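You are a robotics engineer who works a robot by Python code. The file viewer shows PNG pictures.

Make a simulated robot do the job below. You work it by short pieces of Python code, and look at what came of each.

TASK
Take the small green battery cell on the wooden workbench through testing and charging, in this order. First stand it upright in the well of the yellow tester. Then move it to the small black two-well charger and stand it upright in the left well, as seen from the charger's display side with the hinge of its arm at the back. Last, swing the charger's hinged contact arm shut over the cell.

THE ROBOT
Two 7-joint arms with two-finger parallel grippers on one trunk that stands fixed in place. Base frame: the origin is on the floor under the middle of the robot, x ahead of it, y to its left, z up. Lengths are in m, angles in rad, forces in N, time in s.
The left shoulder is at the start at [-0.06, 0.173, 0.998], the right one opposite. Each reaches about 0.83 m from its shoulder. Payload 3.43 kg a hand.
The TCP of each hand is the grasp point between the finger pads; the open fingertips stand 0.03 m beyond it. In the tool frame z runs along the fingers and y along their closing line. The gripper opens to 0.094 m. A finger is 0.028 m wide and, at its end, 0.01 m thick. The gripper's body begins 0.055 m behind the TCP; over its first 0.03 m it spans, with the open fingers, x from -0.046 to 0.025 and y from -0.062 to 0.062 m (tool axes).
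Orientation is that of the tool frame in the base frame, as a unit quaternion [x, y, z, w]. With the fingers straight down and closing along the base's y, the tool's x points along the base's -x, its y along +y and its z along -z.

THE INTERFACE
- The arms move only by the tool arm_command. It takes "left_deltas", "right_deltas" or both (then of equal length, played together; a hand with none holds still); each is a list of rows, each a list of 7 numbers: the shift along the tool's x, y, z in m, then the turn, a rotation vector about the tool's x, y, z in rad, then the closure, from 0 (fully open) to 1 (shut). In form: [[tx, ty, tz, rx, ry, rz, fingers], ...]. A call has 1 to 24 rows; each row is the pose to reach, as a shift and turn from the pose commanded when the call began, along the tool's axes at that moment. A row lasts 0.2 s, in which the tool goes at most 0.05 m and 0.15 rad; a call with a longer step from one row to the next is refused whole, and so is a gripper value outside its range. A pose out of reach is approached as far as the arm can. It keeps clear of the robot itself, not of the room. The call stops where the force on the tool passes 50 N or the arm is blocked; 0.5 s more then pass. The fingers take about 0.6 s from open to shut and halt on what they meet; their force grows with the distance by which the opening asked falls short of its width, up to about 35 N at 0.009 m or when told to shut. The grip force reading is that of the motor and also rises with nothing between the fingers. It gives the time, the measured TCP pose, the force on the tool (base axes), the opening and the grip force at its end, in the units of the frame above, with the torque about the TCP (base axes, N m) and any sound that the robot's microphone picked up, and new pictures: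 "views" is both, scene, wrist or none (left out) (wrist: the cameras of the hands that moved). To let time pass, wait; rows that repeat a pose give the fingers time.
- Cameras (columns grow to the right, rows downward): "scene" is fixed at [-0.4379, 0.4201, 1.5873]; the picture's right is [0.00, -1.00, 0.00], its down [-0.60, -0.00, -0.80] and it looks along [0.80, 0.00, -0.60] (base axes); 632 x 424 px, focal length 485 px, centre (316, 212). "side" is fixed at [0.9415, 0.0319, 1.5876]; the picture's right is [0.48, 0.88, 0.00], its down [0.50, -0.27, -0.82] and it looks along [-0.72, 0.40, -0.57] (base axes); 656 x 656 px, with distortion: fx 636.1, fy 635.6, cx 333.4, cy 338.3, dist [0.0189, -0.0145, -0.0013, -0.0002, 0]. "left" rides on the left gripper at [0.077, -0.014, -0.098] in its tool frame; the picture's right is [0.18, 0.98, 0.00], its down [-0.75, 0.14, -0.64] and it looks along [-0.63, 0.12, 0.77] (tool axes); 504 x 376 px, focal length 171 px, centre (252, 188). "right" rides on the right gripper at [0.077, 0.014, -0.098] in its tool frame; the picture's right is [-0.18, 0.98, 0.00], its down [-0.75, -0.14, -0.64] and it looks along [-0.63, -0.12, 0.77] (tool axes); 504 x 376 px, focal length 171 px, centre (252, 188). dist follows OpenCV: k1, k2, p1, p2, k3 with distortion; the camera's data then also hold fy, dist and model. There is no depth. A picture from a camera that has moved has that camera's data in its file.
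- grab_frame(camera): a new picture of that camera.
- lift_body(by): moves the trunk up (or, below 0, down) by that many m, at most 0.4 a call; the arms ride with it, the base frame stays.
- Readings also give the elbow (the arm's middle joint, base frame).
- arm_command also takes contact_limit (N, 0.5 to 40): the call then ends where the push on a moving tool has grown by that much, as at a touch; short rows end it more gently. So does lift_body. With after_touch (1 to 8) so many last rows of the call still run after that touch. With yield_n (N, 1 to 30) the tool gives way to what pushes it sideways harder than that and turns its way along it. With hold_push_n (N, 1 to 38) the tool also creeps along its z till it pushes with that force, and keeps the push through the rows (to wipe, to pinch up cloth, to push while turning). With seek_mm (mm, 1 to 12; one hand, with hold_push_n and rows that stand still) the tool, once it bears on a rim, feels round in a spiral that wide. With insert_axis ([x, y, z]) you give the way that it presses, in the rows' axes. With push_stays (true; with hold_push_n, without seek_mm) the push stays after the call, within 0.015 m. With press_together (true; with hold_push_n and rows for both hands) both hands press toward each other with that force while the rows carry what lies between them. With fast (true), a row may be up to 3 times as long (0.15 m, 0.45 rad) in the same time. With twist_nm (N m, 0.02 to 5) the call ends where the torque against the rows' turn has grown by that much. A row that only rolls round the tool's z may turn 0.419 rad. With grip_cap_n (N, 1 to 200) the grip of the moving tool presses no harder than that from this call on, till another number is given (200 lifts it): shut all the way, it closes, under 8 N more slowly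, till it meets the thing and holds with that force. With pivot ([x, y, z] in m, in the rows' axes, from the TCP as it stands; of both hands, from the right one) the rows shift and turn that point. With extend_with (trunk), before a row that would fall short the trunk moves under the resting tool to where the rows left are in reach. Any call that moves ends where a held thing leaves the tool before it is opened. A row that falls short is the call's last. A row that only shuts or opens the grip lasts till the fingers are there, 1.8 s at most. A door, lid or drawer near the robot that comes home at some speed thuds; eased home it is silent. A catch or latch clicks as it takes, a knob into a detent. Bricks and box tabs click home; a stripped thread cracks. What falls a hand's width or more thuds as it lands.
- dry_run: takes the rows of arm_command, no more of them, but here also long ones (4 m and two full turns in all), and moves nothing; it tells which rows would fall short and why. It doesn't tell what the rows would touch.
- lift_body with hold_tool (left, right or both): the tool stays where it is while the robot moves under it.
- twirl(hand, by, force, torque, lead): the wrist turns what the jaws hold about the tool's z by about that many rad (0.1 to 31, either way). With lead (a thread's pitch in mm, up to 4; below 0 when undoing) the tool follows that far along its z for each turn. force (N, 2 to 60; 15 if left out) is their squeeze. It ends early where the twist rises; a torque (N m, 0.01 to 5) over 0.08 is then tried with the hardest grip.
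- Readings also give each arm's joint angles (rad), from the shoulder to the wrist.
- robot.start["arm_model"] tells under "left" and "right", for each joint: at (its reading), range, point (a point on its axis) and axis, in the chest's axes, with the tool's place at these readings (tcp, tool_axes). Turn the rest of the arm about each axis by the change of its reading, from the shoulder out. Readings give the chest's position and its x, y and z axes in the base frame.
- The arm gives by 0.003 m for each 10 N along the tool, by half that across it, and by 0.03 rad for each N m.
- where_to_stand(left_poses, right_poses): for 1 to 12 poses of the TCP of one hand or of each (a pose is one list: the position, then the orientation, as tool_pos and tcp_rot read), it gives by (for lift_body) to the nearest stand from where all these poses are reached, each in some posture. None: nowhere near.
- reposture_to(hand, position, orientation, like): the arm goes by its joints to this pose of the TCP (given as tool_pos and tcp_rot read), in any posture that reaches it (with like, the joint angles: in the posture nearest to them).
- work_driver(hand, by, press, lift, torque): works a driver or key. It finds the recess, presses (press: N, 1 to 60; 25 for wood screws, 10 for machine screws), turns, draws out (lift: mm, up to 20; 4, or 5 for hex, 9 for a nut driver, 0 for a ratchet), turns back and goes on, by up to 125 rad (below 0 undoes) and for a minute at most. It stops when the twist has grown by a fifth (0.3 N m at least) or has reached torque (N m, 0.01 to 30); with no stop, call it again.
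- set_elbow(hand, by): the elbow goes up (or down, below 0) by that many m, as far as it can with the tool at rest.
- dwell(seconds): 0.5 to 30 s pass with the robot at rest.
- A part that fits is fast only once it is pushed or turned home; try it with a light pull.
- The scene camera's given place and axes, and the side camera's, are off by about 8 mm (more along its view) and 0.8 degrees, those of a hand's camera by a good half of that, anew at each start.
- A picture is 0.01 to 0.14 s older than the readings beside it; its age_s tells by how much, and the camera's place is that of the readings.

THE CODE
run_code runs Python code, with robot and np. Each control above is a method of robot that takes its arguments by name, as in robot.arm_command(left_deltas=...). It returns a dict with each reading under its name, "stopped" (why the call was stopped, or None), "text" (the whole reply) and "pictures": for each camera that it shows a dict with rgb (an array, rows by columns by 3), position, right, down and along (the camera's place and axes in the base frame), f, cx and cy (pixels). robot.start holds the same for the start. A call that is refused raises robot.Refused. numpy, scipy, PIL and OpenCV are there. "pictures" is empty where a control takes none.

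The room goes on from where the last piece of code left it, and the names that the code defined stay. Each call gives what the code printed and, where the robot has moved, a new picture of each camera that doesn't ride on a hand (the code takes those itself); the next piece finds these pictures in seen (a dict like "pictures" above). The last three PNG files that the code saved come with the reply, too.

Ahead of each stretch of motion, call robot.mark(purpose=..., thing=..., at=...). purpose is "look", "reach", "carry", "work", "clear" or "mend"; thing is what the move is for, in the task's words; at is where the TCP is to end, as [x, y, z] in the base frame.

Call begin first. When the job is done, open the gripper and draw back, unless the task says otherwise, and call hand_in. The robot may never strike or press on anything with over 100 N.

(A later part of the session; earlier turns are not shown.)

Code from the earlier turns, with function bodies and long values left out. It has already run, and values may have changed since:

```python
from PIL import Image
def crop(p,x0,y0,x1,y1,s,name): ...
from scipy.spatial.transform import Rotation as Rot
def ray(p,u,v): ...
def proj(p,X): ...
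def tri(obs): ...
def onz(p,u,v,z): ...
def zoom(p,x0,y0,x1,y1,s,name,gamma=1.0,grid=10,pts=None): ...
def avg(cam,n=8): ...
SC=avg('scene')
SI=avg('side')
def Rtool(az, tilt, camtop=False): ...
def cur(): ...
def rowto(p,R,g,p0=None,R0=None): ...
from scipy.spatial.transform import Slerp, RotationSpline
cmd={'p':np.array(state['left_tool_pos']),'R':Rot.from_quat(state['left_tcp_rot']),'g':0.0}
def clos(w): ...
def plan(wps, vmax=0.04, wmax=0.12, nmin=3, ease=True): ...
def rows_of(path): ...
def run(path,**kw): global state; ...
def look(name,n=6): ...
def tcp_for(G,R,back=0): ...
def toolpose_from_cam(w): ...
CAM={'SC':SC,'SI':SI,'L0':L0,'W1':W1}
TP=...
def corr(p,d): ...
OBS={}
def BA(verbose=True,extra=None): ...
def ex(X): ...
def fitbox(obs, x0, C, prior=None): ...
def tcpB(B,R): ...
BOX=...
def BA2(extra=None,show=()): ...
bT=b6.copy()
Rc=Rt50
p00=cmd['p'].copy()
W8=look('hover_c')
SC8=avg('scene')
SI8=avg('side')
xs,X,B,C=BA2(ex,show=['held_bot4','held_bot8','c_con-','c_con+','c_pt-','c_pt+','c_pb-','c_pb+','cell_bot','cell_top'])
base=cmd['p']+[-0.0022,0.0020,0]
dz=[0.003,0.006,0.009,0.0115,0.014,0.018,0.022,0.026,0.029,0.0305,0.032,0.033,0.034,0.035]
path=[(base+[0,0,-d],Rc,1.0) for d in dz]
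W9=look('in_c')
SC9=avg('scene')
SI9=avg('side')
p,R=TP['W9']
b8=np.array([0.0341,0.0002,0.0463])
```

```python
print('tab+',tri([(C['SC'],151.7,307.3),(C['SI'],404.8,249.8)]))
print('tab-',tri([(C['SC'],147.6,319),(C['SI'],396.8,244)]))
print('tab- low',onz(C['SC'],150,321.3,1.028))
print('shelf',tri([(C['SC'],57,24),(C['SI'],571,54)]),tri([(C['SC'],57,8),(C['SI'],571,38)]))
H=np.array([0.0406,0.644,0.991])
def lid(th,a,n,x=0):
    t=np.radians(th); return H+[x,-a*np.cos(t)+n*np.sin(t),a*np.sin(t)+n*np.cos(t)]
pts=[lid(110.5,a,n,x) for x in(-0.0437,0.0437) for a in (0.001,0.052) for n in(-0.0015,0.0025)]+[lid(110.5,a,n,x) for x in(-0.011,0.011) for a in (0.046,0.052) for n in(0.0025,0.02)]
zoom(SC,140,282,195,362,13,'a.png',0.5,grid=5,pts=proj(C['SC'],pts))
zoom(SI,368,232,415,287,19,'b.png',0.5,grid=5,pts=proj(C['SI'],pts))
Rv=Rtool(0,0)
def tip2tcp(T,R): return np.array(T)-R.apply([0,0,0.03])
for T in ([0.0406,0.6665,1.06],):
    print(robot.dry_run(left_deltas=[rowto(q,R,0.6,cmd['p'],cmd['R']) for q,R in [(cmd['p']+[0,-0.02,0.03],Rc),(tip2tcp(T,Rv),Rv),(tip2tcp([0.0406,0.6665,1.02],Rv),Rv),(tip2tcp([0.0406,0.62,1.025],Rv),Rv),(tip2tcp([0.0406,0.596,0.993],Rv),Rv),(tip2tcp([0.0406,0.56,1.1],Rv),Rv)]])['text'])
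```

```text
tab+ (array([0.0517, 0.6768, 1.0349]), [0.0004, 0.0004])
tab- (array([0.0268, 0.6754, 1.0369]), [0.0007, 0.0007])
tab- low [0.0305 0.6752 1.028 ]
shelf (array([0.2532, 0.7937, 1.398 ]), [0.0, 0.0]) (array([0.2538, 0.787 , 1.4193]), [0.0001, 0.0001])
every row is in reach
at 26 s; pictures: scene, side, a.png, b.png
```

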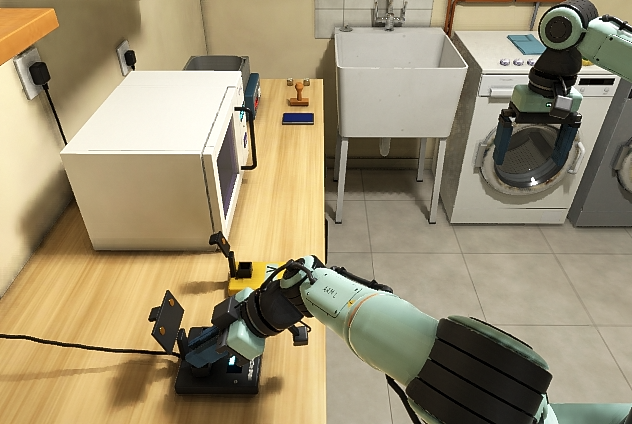

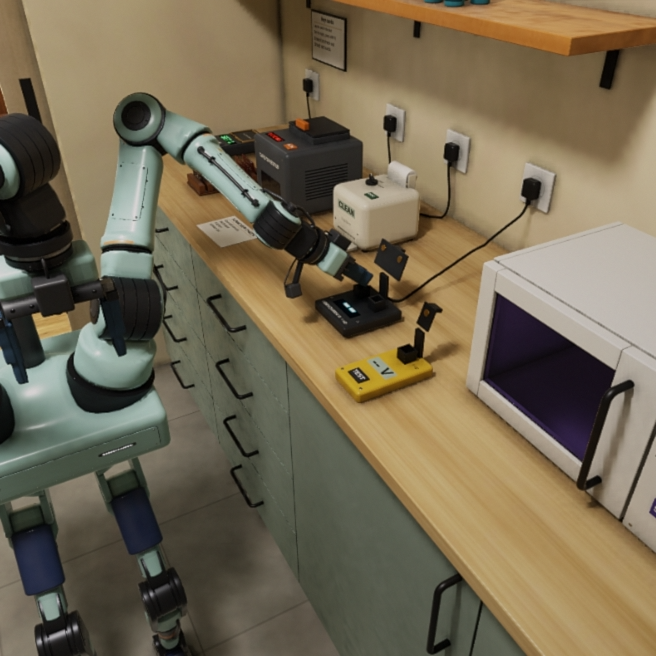

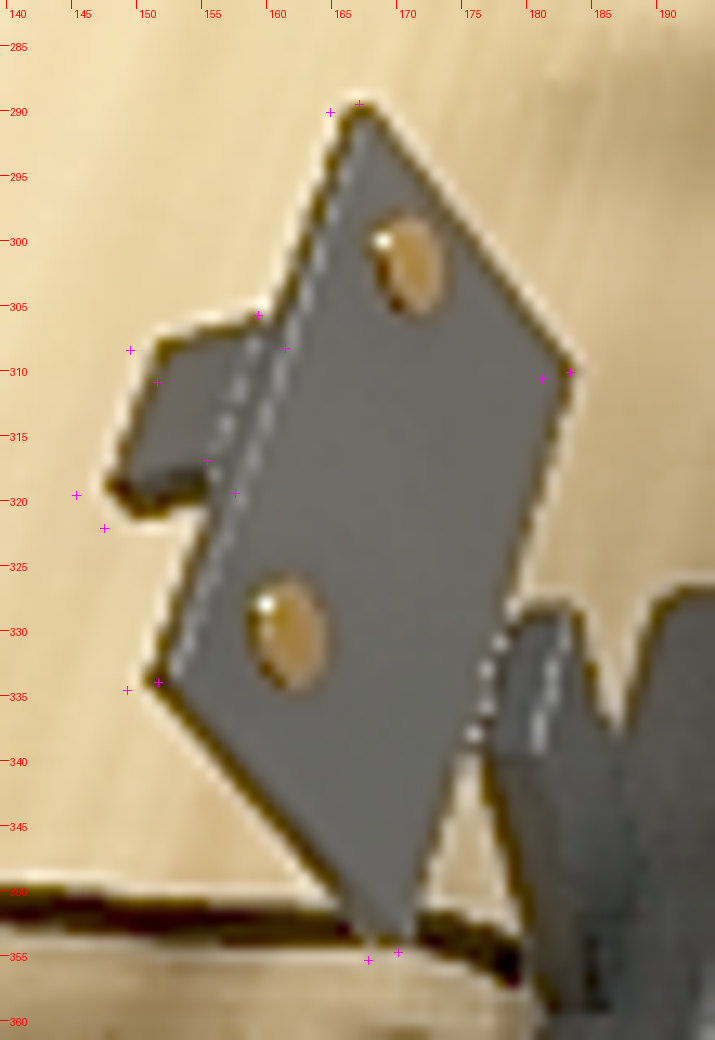

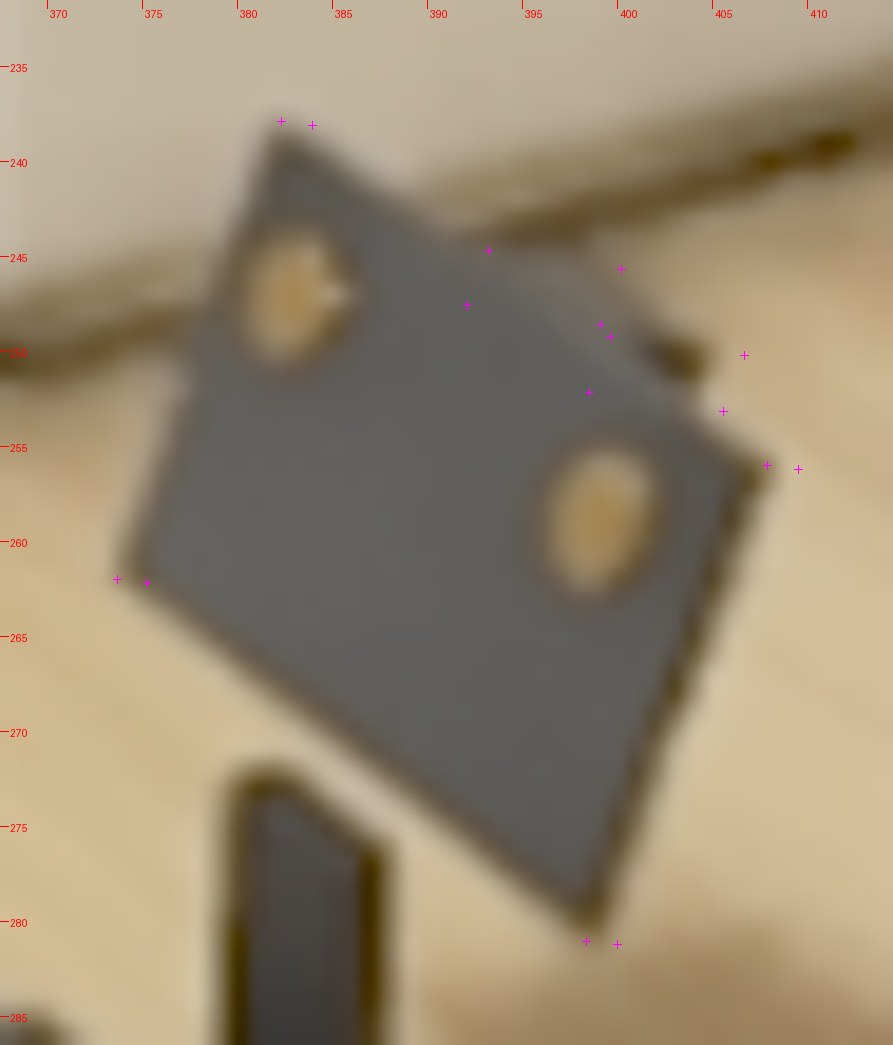

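```python
def lidpts(th):
    P=[lid(th,a,n,x) for x in np.linspace(-0.0437,0.0437,19) for a in np.linspace(0.001,0.052,18) for n in(-0.0015,0.0015)]
    P+=[lid(th,a,n,x) for x in np.linspace(-0.012,0.012,5) for a in (0.046,0.052) for n in np.linspace(0.0015,0.016,6)]
    return np.array(P)
cellpts=np.array([[0.0114+0.007*np.cos(a),0.6048+0.007*np.sin(a),z] for a in np.linspace(0,6.28,12) for z in np.linspace(0.958,0.985,8)])
def boxdist(P,lo,hi): return np.linalg.norm(np.maximum(np.maximum(np.array(lo)-P,P-np.array(hi)),0),axis=1).min()
def clear(p,R,g,P):
    o=(1-g)*0.094; Q=R.inv().apply(P-p); Q[:,1]=np.abs(Q[:,1])
    return min(boxdist(Q,[-0.014,o/2,-0.055],[0.014,o/2+0.01,0.03]),boxdist(Q,[-0.015,o/2,-0.055],[0.015,o/2+0.018,0.007]),boxdist(Q,[-0.046,0,-0.12],[0.025,0.062,-0.055]))
sl=Slerp([0,1],Rot.concatenate([Rc,Rv]))
p00=cmd['p'].copy(); g32=clos(0.032); g36=clos(0.036)
ycage=0.6657-0.001
Tc=np.array([0.0406,ycage,1.0225])
save=dict(cmd); cmd['g']=g32
wps=[(tip2tcp([0.0126,0.603,1.0],sl(0.05)),sl(0.05),g32),(tip2tcp([0.02,0.612,1.05],sl(0.5)),sl(0.5),g36),(tip2tcp([0.038,0.656,1.066],sl(0.92)),sl(0.92),g36),(tip2tcp([0.0406,ycage,1.052],Rv),Rv,g36),(tip2tcp(Tc,Rv),Rv,g36)]
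path=plan(wps,vmax=0.022,wmax=0.135)
cmd.update(save)
LP=lidpts(110.5)
for q,R,g in path: print(q+R.apply([0,0,0.03]),round(clear(q,R,g,LP)*1000,1),round(clear(q,R,g,cellpts)*1000,1))
print(len(path),robot.dry_run(left_deltas=rows_of(path))['text'])
```

```text
[0.0125 0.6101 0.9789] 23.7 8.2
[0.0124 0.6061 0.9886] 27.9 8.5
[0.0125 0.6031 0.9986] 33.5 12.2
[0.0131 0.6028 1.0071] 35.7 17.4
[0.014  0.603  1.0157] 36.7 24.5
[0.0152 0.6038 1.024 ] 36.4 31.8
[0.0164 0.605  1.0317] 35.1 38.9
[0.0177 0.6068 1.0386] 33.2 45.5
[0.0189 0.609  1.0445] 31.1 51.3
[0.0198 0.6115 1.0492] 29.8 56.2
[0.0213 0.6153 1.0533] 28.6 60.5
[0.024  0.6216 1.0572] 26.9 64.7
[0.0275 0.6295 1.0607] 24.5 68.9
[0.0312 0.6381 1.0634] 24.2 73.1
[0.0345 0.6464 1.0652] 25.0 76.9
[0.0372 0.6536 1.066 ] 27.2 80.3
[0.0394 0.6606 1.0622] 26.8 80.0
[0.0406 0.6647 1.0512] 17.9 72.0
[0.0406 0.6647 1.0407] 8.6 62.5
[0.0406 0.6647 1.0306] 5.5 53.7
[0.0406 0.6647 1.0225] 5.5 47.0
21 every row is in reach
at 26 s; pictures: scene, side
```

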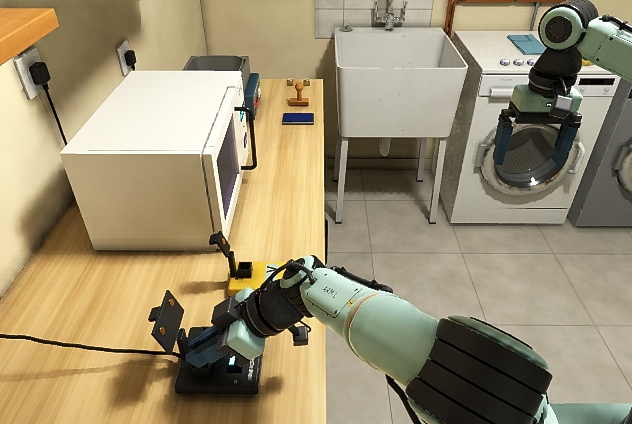

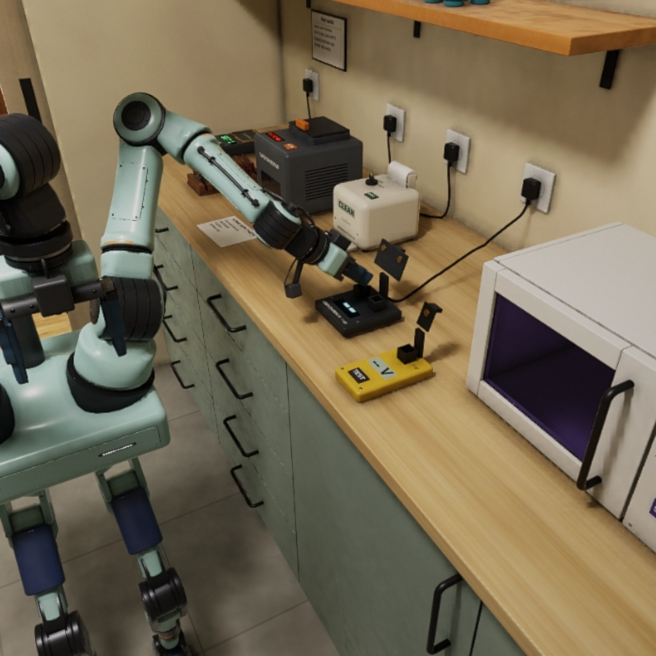

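```python
robot.mark(purpose='clear',thing='green battery cell standing in the left well of the charger',at=[float(x) for x in p00])
r=run([(p00,Rc,clos(0.019)),(p00,Rc,g32)])
assert r['left_opening']>0.028
Wrel=look('rel_c',3)
robot.mark(purpose='reach',thing="charger's hinged contact arm",at=[float(x) for x in path[-1][0]])
r=run(path)
W10=look('cage'); SC10=avg('scene'); SI10=avg('side')
CAM['W10']=W10; TP['W10']=toolpose_from_cam(W10); p,R=TP['W10']; print(p,cmd['p'],'tip',p+R.apply([0,0,0.029]))
Wc=corr(W10,xs[12:18])
pts=[lid(110.5,a,n,x) for x in(-0.0437,0.0437) for a in (0.001,0.052) for n in(-0.0015,)]+[lid(110.5,a,n,x) for x in(-0.012,0.012) for a in (0.046,0.052) for n in(0.016,)]
zoom(W10,150,50,330,215,6,'a.png',0.45,pts=proj(Wc,pts))
zoom(SI10,335,205,435,325,9,'b.png',0.45,grid=5)
zoom(Wrel,200,90,320,200,8,'c.png',0.45)
```

```text
time: 27.2
left_tool_pos: [0.0121, 0.5906, 0.9921]
left_tcp_rot: [0.642, -0.639, -0.299, -0.3]
left_force: [0.4, 0.9, -0.3]
left_mean force: [-0.1, -0.05, -0.02]
left_ft_torque: [-0.01, -0.02, -0.01]
left_opening: 0.0318
left_gripper_force: 0.1
left_joint angles: [-0.054, -0.738, -0.853, 2.379, -1.866, 0.923, 1.759]
left_elbow: [-0.2225, 0.2957, 1.2539]
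left joints allow a turn about the tool's z of: [6.109, -1.396]
trunk travel left (down, up): [-0.275, 0.06]
chest position: [-0.0889, 0.0005, 1.0028]
chest axes: [[0.9892, 0.0, -0.1468], [0.0, 1.0, 0.0], [0.1468, 0.0, 0.9892]]
err [-0.5     0.4779  1.1572] mm [ 0.1219 -0.1762  0.1861] deg
time: 31.9
left_tool_pos: [0.0374, 0.6648, 1.0545]
left_tcp_rot: [-0.001, 1.0, 0.001, 0.001]
left_force: [0.0, 0.5, -1.0]
left_ft_torque: [0.02, 0.0, -0.03]
left_opening: 0.0359
left_gripper_force: 0.1
left_joint angles: [-0.909, -0.721, -1.251, 1.108, -0.97, 1.761, -0.836]
left_elbow: [-0.1336, 0.4297, 1.1807]
left joints allow a turn about the tool's z of: [2.269, -4.189]
trunk travel left (down, up): [-0.275, 0.06]
chest position: [-0.0888, -0.0002, 1.0014]
chest axes: [[0.9891, 0.0, -0.1474], [0.0, 1.0, 0.0], [0.1474, 0.0, 0.9891]]
err [-3.2  0.1  2. ] mm [ 0.1146 -0.1146  0.1146] deg
[0.038  0.6653 1.0524] [0.0406 0.6647 1.0525] tip [0.0381 0.6653 1.0234]
at 32 s; pictures: scene, side, a.png, b.png, c.png
```

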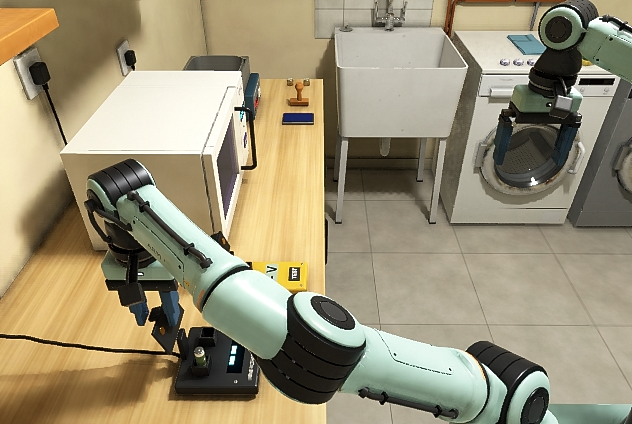

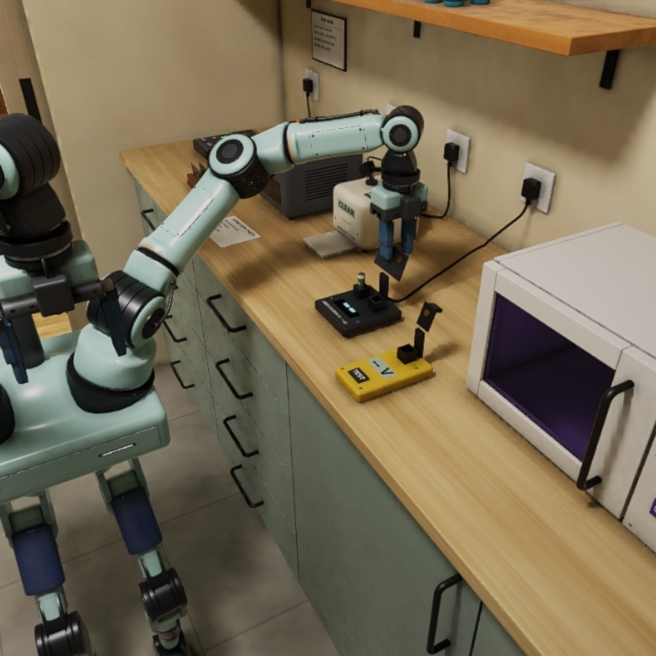

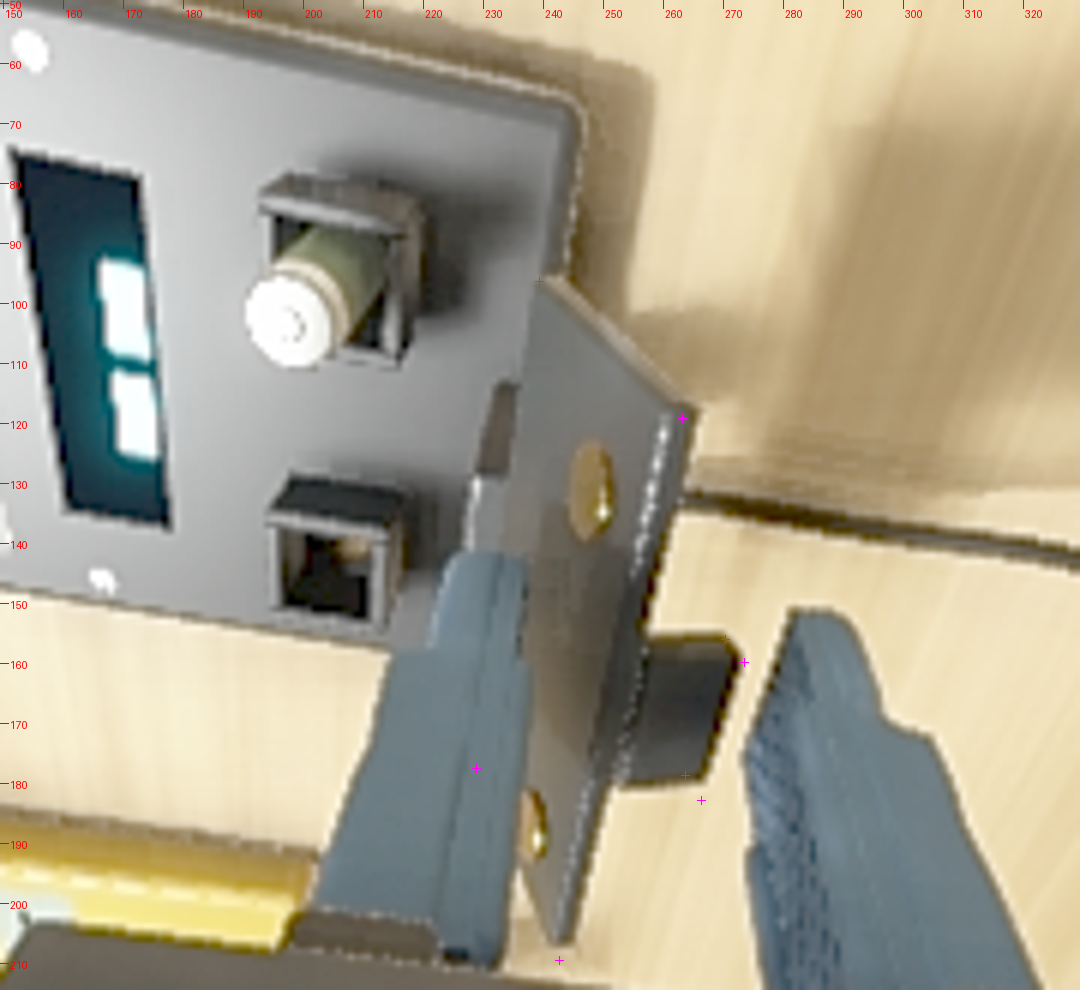

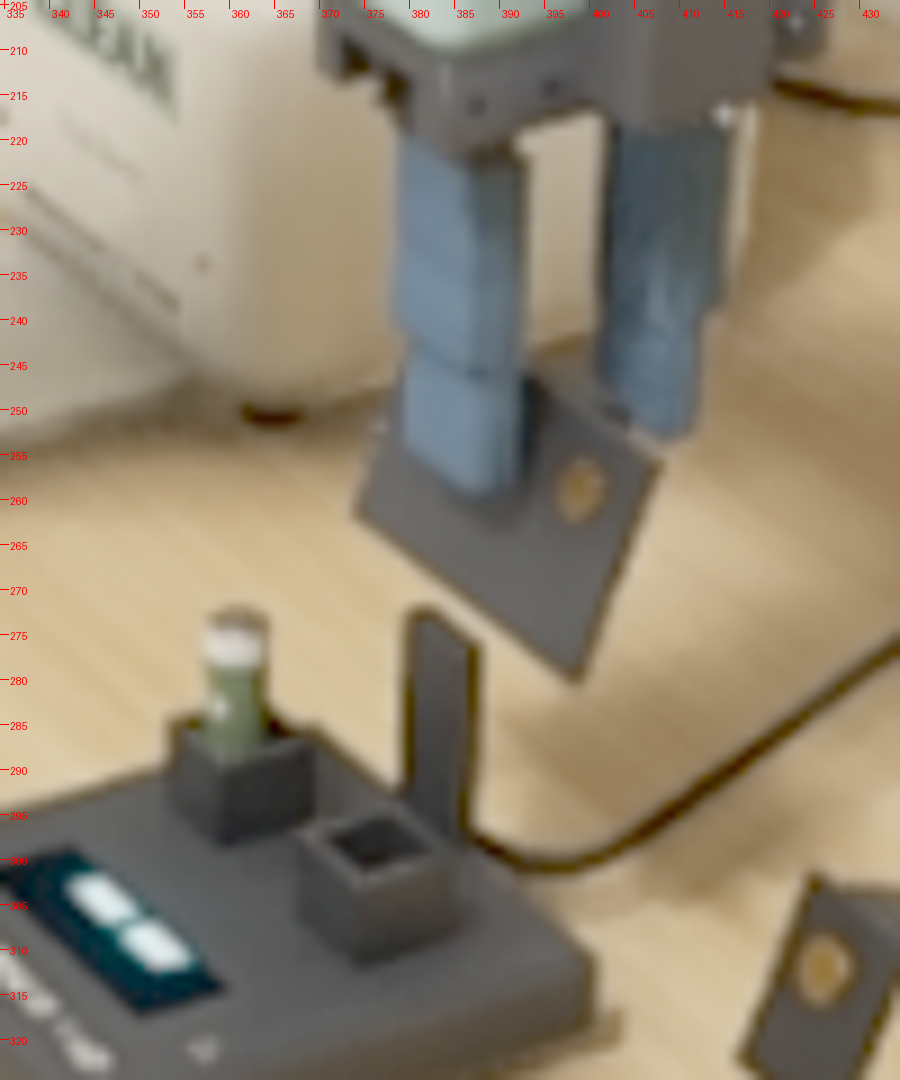

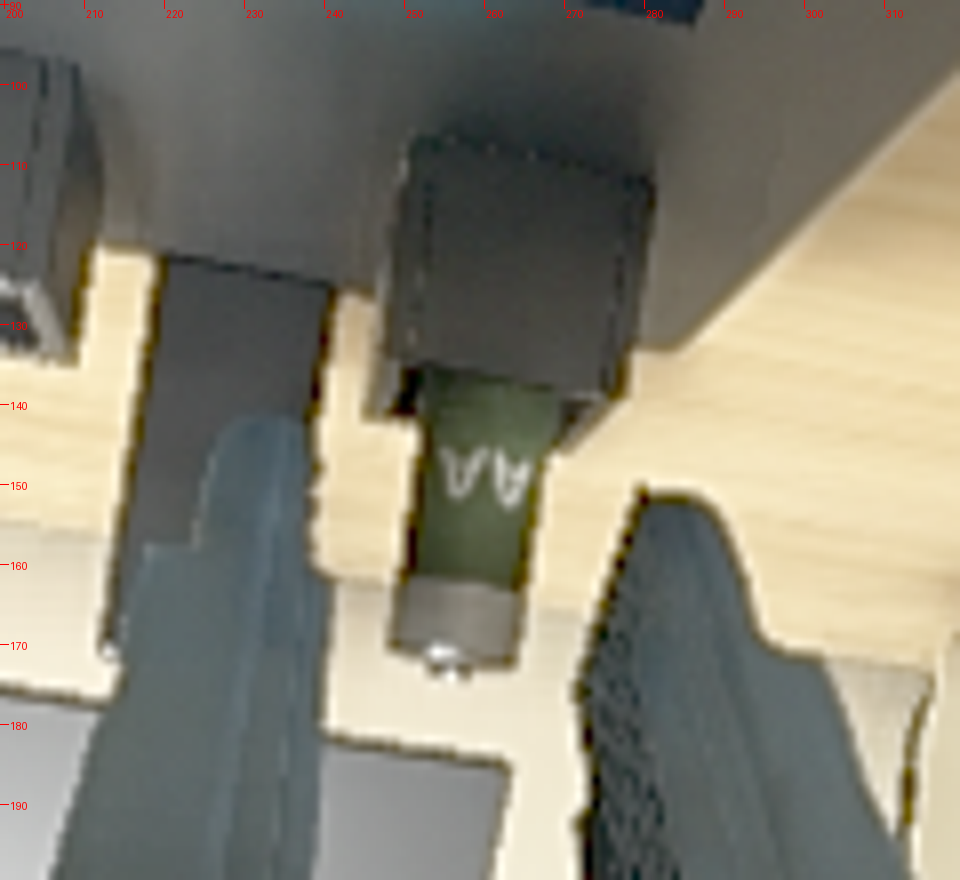

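```python
offs=np.array([0.0015,-0.0006,-0.0009])   # commanded minus real, fingertip
def cage(yr,gap,zt):
    T=H+[0,yr-gap/2,zt]+offs
    return (tip2tcp(T,Rv),Rv,clos(gap))
seq=[(0.0355,0.032,0.033),(0.031,0.028,0.0335),(0.0265,0.028,0.0345),(0.022,0.028,0.035),(0.0175,0.024,0.036),(0.013,0.024,0.0365),(0.0085,0.024,0.037),(0.004,0.024,0.037),(-0.0005,0.024,0.037),(-0.005,0.024,0.0365),(-0.0095,0.024,0.036),(-0.014,0.024,0.035),(-0.018,0.024,0.0335),(-0.022,0.024,0.032),(-0.025,0.024,0.0305)]
path=[cage(*s) for s in seq]
robot.mark(purpose='work',thing="charger's hinged contact arm",at=[float(x) for x in cage(-0.04,0.018,0.0015)[0]])
print(robot.dry_run(left_deltas=rows_of(path))['text'])
r=run(path,contact_limit=6.0)
W11=look('mid'); SC11=avg('scene'); SI11=avg('side')
CAM['W11']=W11; TP['W11']=toolpose_from_cam(W11); p,R=TP['W11']; print(p,cmd['p'],'tip',p+R.apply([0,0,0.029])-H)
Wc=corr(W11,xs[12:18])
def mp(th): return [lid(th,a,n,x) for x in(-0.0437,0.0437) for a in (0.001,0.052) for n in(0,)]+[lid(th,a,n,x) for x in(-0.012,0.012) for a in (0.046,0.052) for n in(0.016,)]
zoom(W11,180,60,330,215,7,'a.png',0.45,pts=proj(Wc,mp(40)))
zoom(SI11,335,225,415,325,10,'b.png',0.45,grid=5,pts=proj(C['SI'],mp(40)))
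zoom(SC11,145,290,245,395,10,'c.png',0.5,grid=5,pts=proj(C['SC'],mp(40)))
```

```text
every row is in reach
time: 35.4
left_tool_pos: [0.0417, 0.6075, 1.0512]
left_tcp_rot: [-0.001, 1.0, 0.002, 0.001]
left_force: [0.2, 0.5, -0.6]
left_ft_torque: [-0.01, -0.01, 0.01]
left_opening: 0.0245
left_gripper_force: 0.6
left_joint angles: [-0.665, -0.724, -1.063, 1.436, -0.89, 1.672, -0.679]
left_elbow: [-0.1701, 0.4001, 1.2029]
left joints allow a turn about the tool's z of: [2.443, -4.363]
trunk travel left (down, up): [-0.275, 0.06]
chest position: [-0.0888, -0.0001, 1.0014]
chest axes: [[0.9891, 0.0, -0.1475], [0.0, 1.0, -0.0001], [0.1475, 0.0001, 0.9891]]
err [-0.4  1.1  0.6] mm [ 0.2292 -0.1146  0.1146] deg
[0.0406 0.6064 1.0503] [0.0421 0.6064 1.0506] tip [ 0.0001 -0.0376  0.0303]
at 35 s; pictures: scene, side, a.png, b.png, c.png
```

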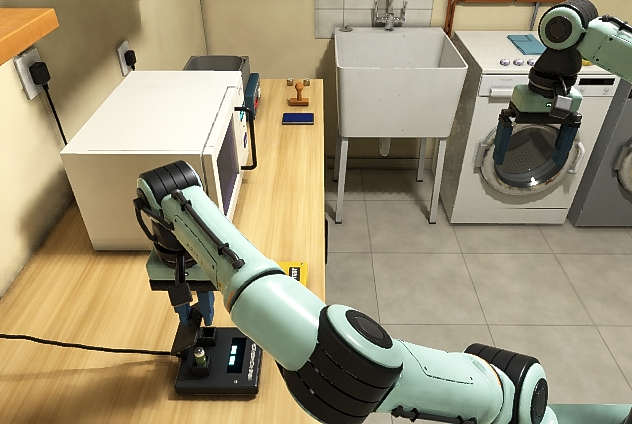

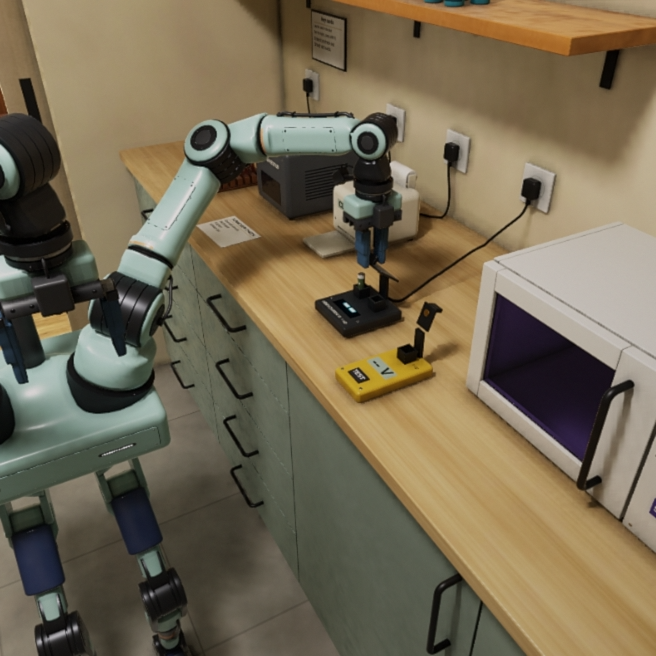

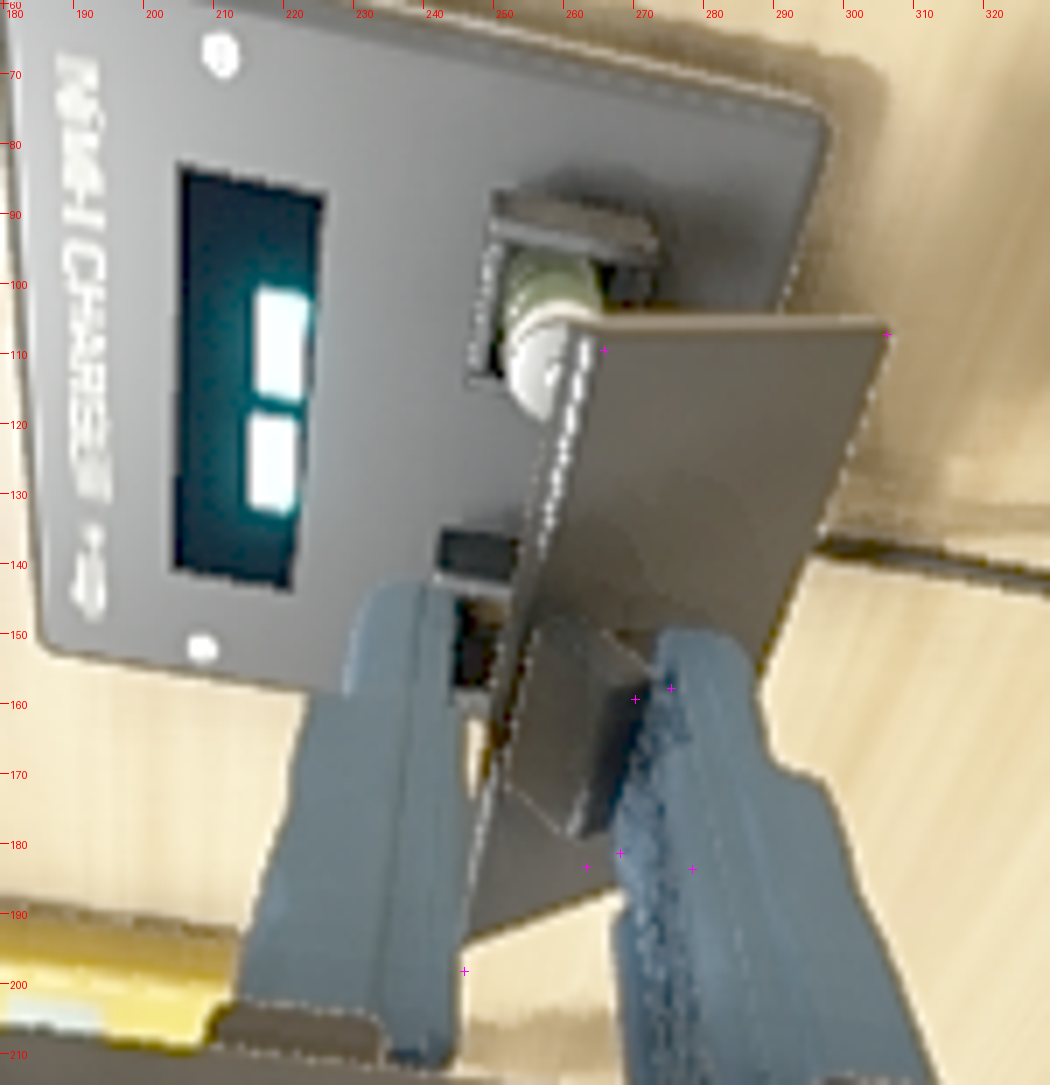

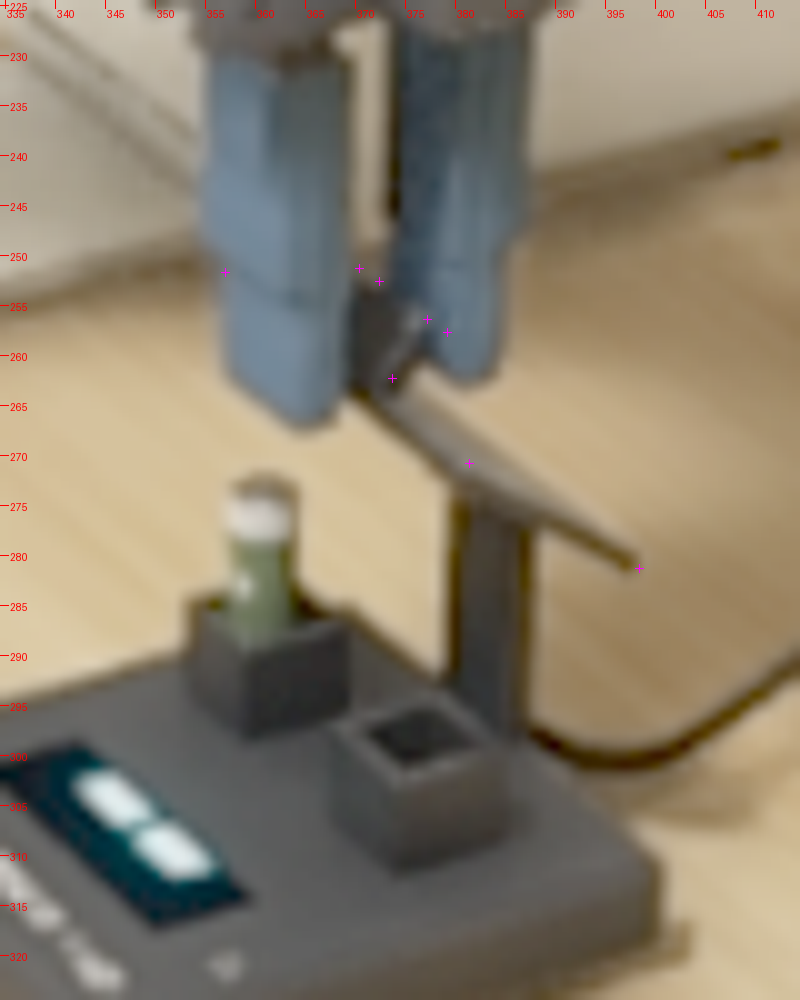

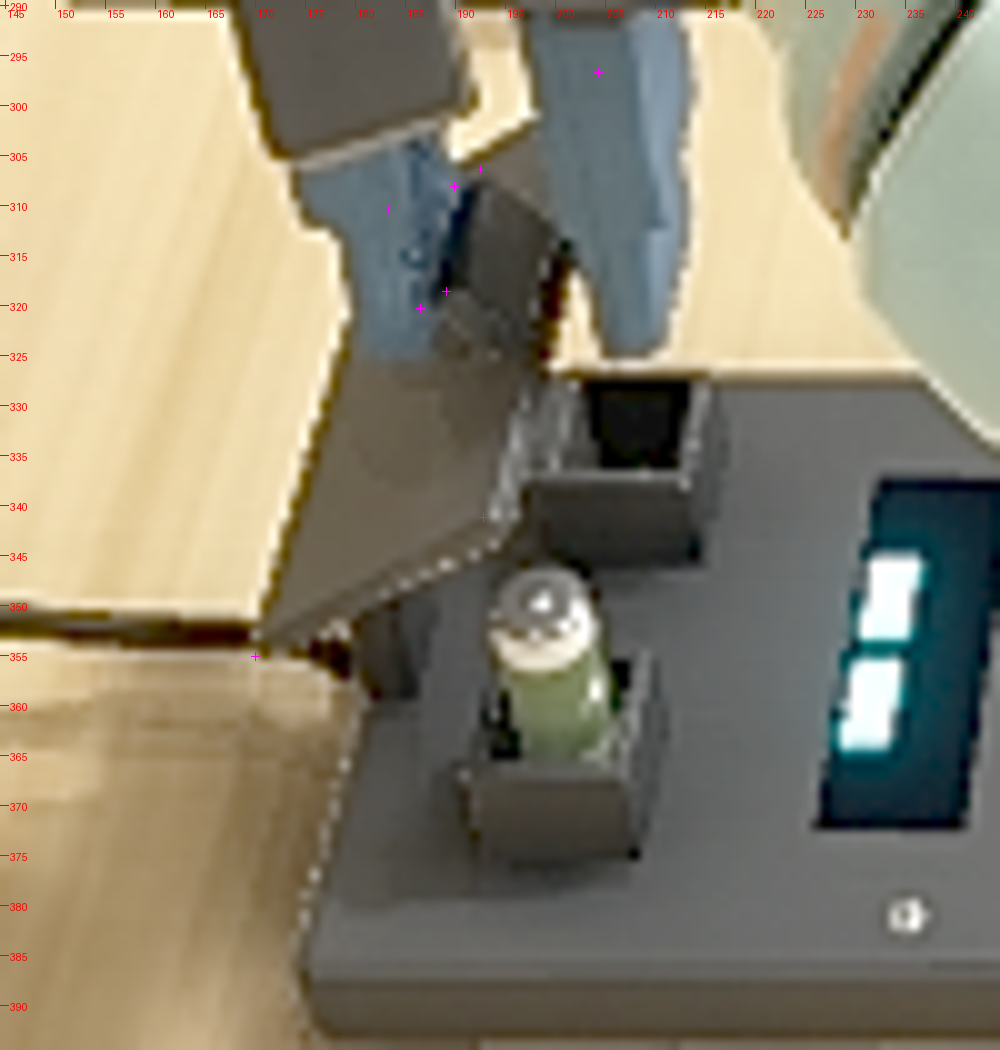

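```python
seq=[(-0.028,0.0285),(-0.031,0.026),(-0.0335,0.023),(-0.0355,0.0195),(-0.037,0.016),(-0.038,0.0125),(-0.038,0.009),(-0.038,0.0065),(-0.038,0.0045),(-0.038,0.003),(-0.038,0.0018),(-0.038,0.0008),(-0.038,-0.0002),(-0.038,-0.0012),(-0.038,-0.0022),(-0.038,-0.0032)]
path=[cage(y,0.024,z) for y,z in seq]
robot.mark(purpose='work',thing="charger's hinged contact arm",at=[float(x) for x in cage(-0.038,0.024,0.0015)[0]])
r=run(path,contact_limit=4.0)
print(r['stopped'])
W12=look('shut'); SC12=avg('scene'); SI12=avg('side')
CAM['W12']=W12; TP['W12']=toolpose_from_cam(W12); p,R=TP['W12']; print(p,cmd['p'],'tip',p+R.apply([0,0,0.029])-H)
Wc=corr(W12,xs[12:18])
zoom(W12,190,60,340,215,7,'a.png',0.45,pts=proj(Wc,mp(0)))
zoom(SI12,335,235,415,325,11,'b.png',0.45,grid=5,pts=proj(C['SI'],mp(0)))
zoom(SC12,155,295,265,395,10,'c.png',0.5,grid=5,pts=proj(C['SC'],mp(0)))
```

```text
time: 38.3
left_tool_pos: [0.0424, 0.5947, 1.0233]
left_tcp_rot: [-0.001, 1.0, 0.002, 0.001]
left_force: [0.7, 0.7, 0.0]
left_ft_torque: [0.01, -0.01, 0.0]
left_opening: 0.0245
left_gripper_force: 0.1
left_joint angles: [-0.637, -0.766, -1.054, 1.56, -0.913, 1.607, -0.618]
left_elbow: [-0.1845, 0.3978, 1.1952]
left joints allow a turn about the tool's z of: [2.443, -4.189]
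trunk travel left (down, up): [-0.274, 0.062]
chest position: [-0.0906, 0.0009, 1.0006]
chest axes: [[0.989, 0.0, -0.1481], [0.0, 1.0, 0.0], [0.1481, 0.0, 0.989]]
heard: thud
stopped in row 12 (left hand): the force on the tool changed by as much as was asked; the commanded pose now lies on the row's line, as far along as the tool got
err [0. 0. 0.] mm [0. 0. 0.] deg
stopped in row 12 (left hand): the force on the tool changed by as much as was asked; the commanded pose now lies on the row's line, as far along as the tool got
[0.0424 0.5936 1.0224] [0.0424 0.5947 1.0233] tip [ 0.0018 -0.0503  0.0024]
at 38 s; pictures: scene, side, a.png, b.png, c.png
```

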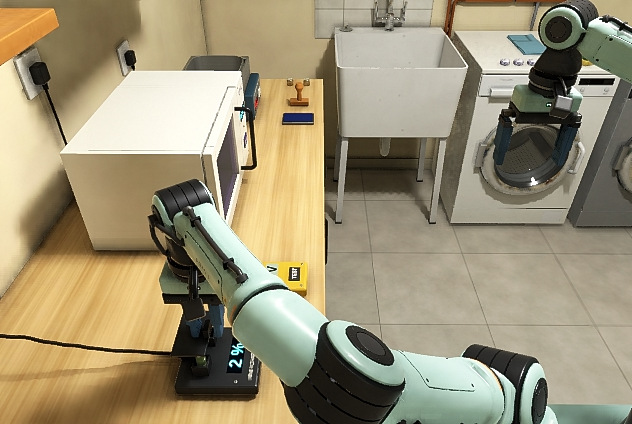

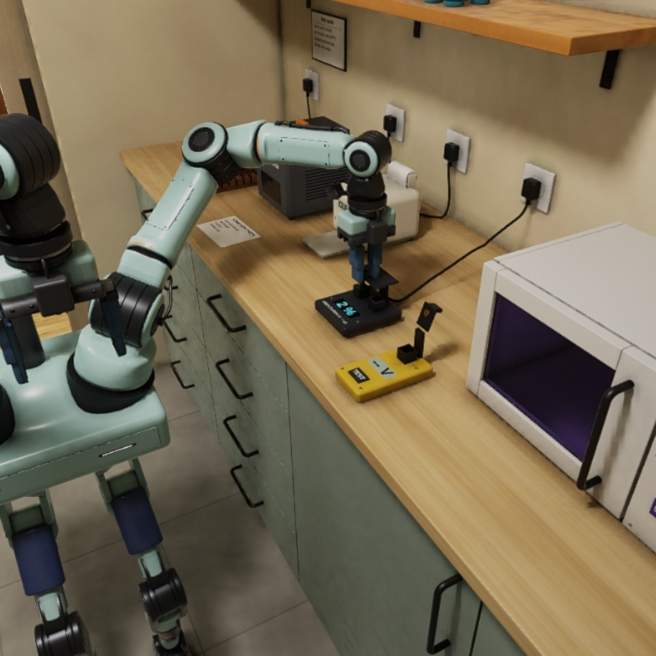

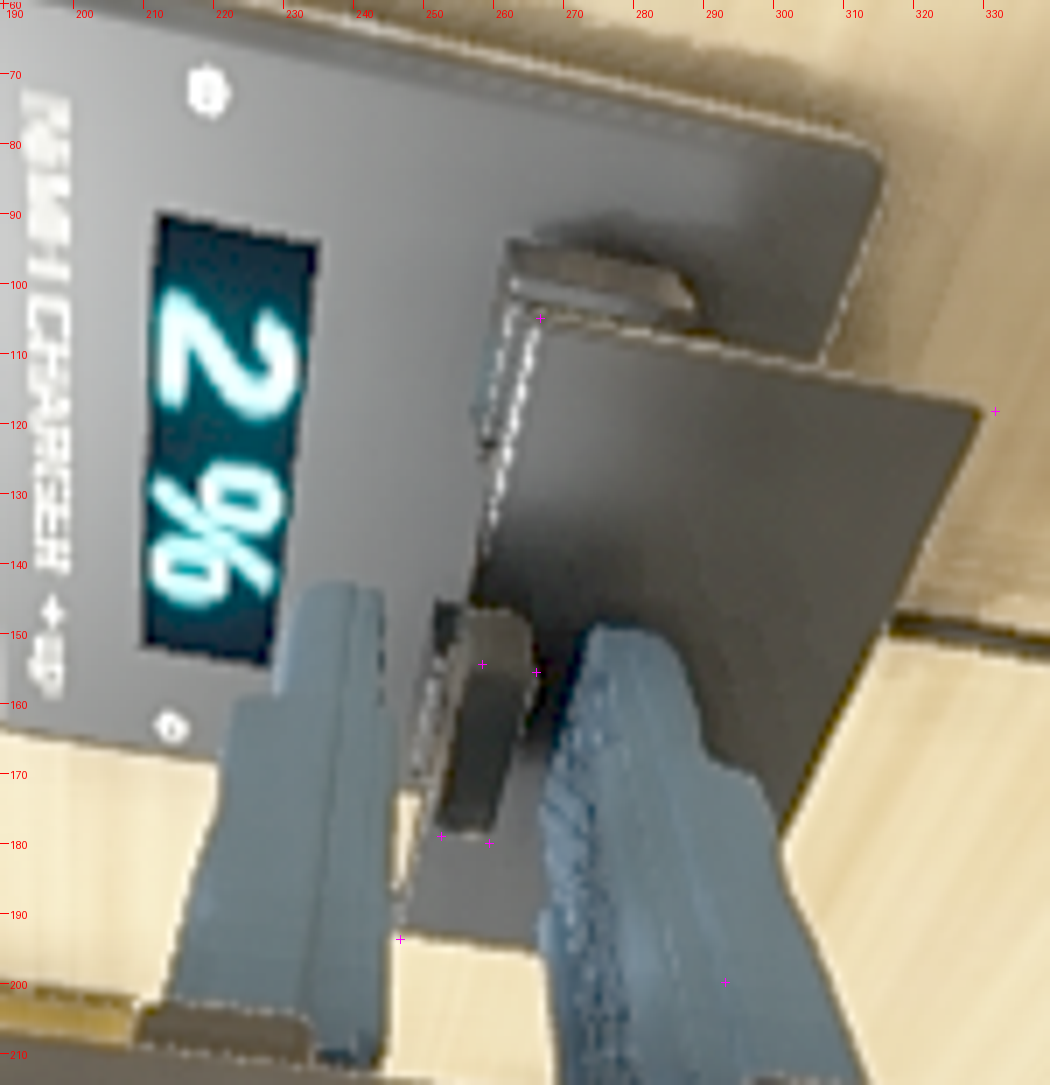

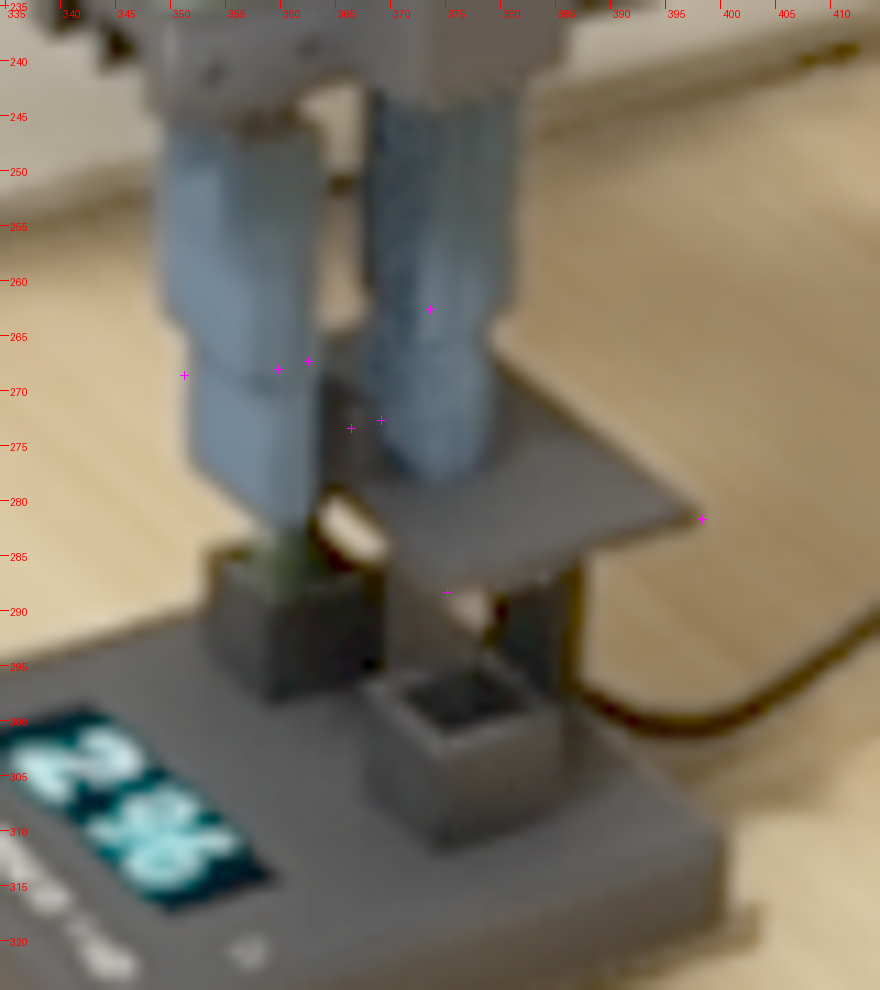

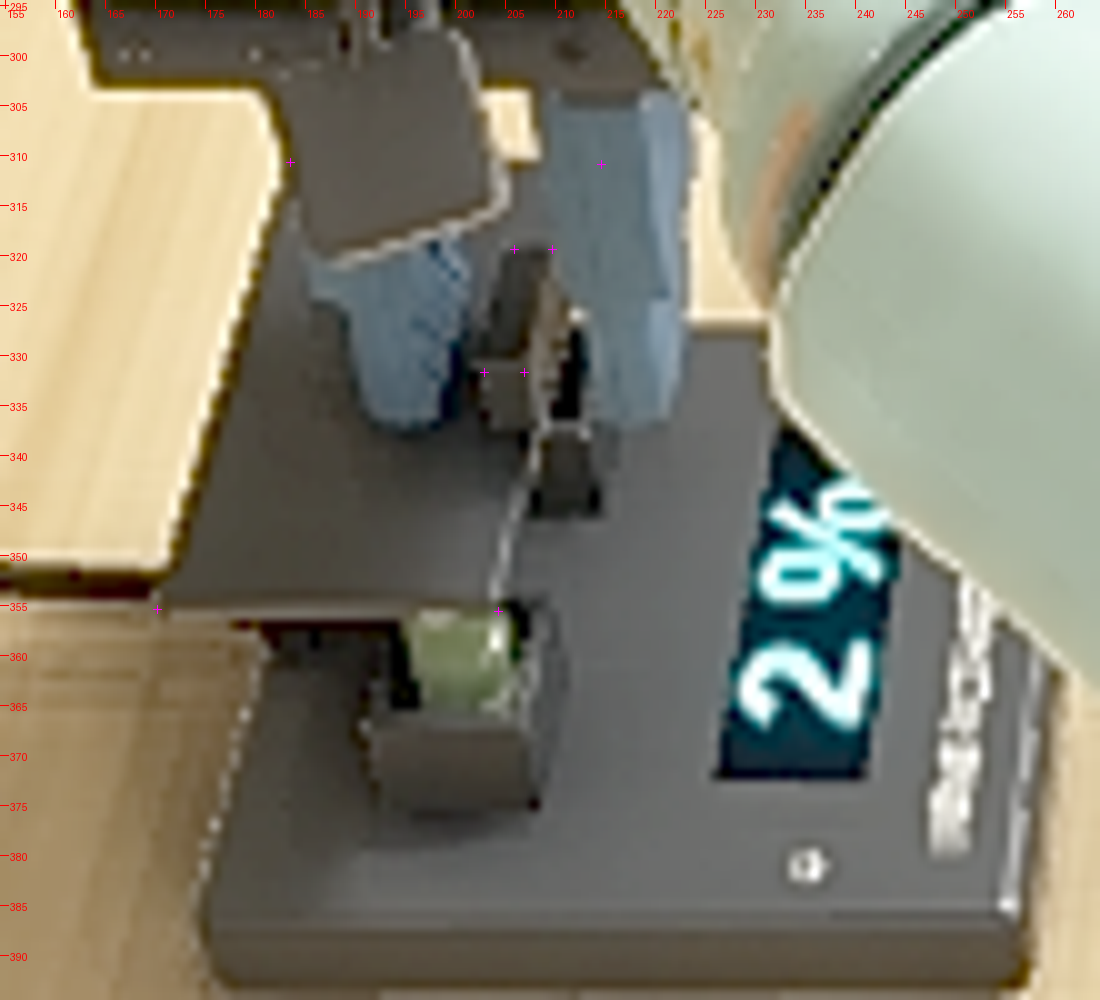

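```python
p00=cmd['p'].copy()
end=np.array([0.09,0.50,1.15])
robot.mark(purpose='clear',thing="charger's hinged contact arm",at=[float(x) for x in end])
path=plan([(p00+[0,0,0.028],Rv,cmd['g']),(p00+[0.008,-0.02,0.075],Rv,0.35),(end,Rv,0.0)],vmax=0.025)
print(len(path),robot.dry_run(left_deltas=rows_of(path))['text'])
r=run(path)
W13=look('end',3); SC13=avg('scene'); SI13=avg('side')
zoom(SI13,300,235,455,410,6,'a.png',0.5,grid=10,pts=proj(C['SI'],mp(0)))
zoom(SC13,140,215,320,400,6,'b.png',0.55,grid=10)
d=np.abs(SI13['rgb'].astype(int)-SI['rgb'].astype(int)).max(2); Image.fromarray(np.clip(d*4,0,255).astype(np.uint8)).save('c.png')
```

```text
10 every row is in reach
time: 40.8
left_tool_pos: [0.0877, 0.4995, 1.1503]
left_tcp_rot: [0.001, 1.0, 0.0, 0.002]
left_force: [0.4, 0.4, -0.8]
left_ft_torque: [-0.01, 0.0, -0.03]
left_opening: 0.0926
left_gripper_force: 0.1
left_joint angles: [-0.422, -0.569, -0.656, 1.477, -0.667, 1.819, -0.492]
left_elbow: [-0.1507, 0.349, 1.2564]
left joints allow a turn about the tool's z of: [2.618, -4.014]
trunk travel left (down, up): [-0.274, 0.062]
chest position: [-0.0887, -0.0001, 1.002]
chest axes: [[0.989, 0.0, -0.1476], [0.0, 1.0, 0.0], [0.1476, 0.0, 0.989]]
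err [-2.3 -0.5  0.3] mm [ 0.     -0.2292 -0.1146] deg
at 41 s; pictures: scene, side, a.png, b.png, c.png
```

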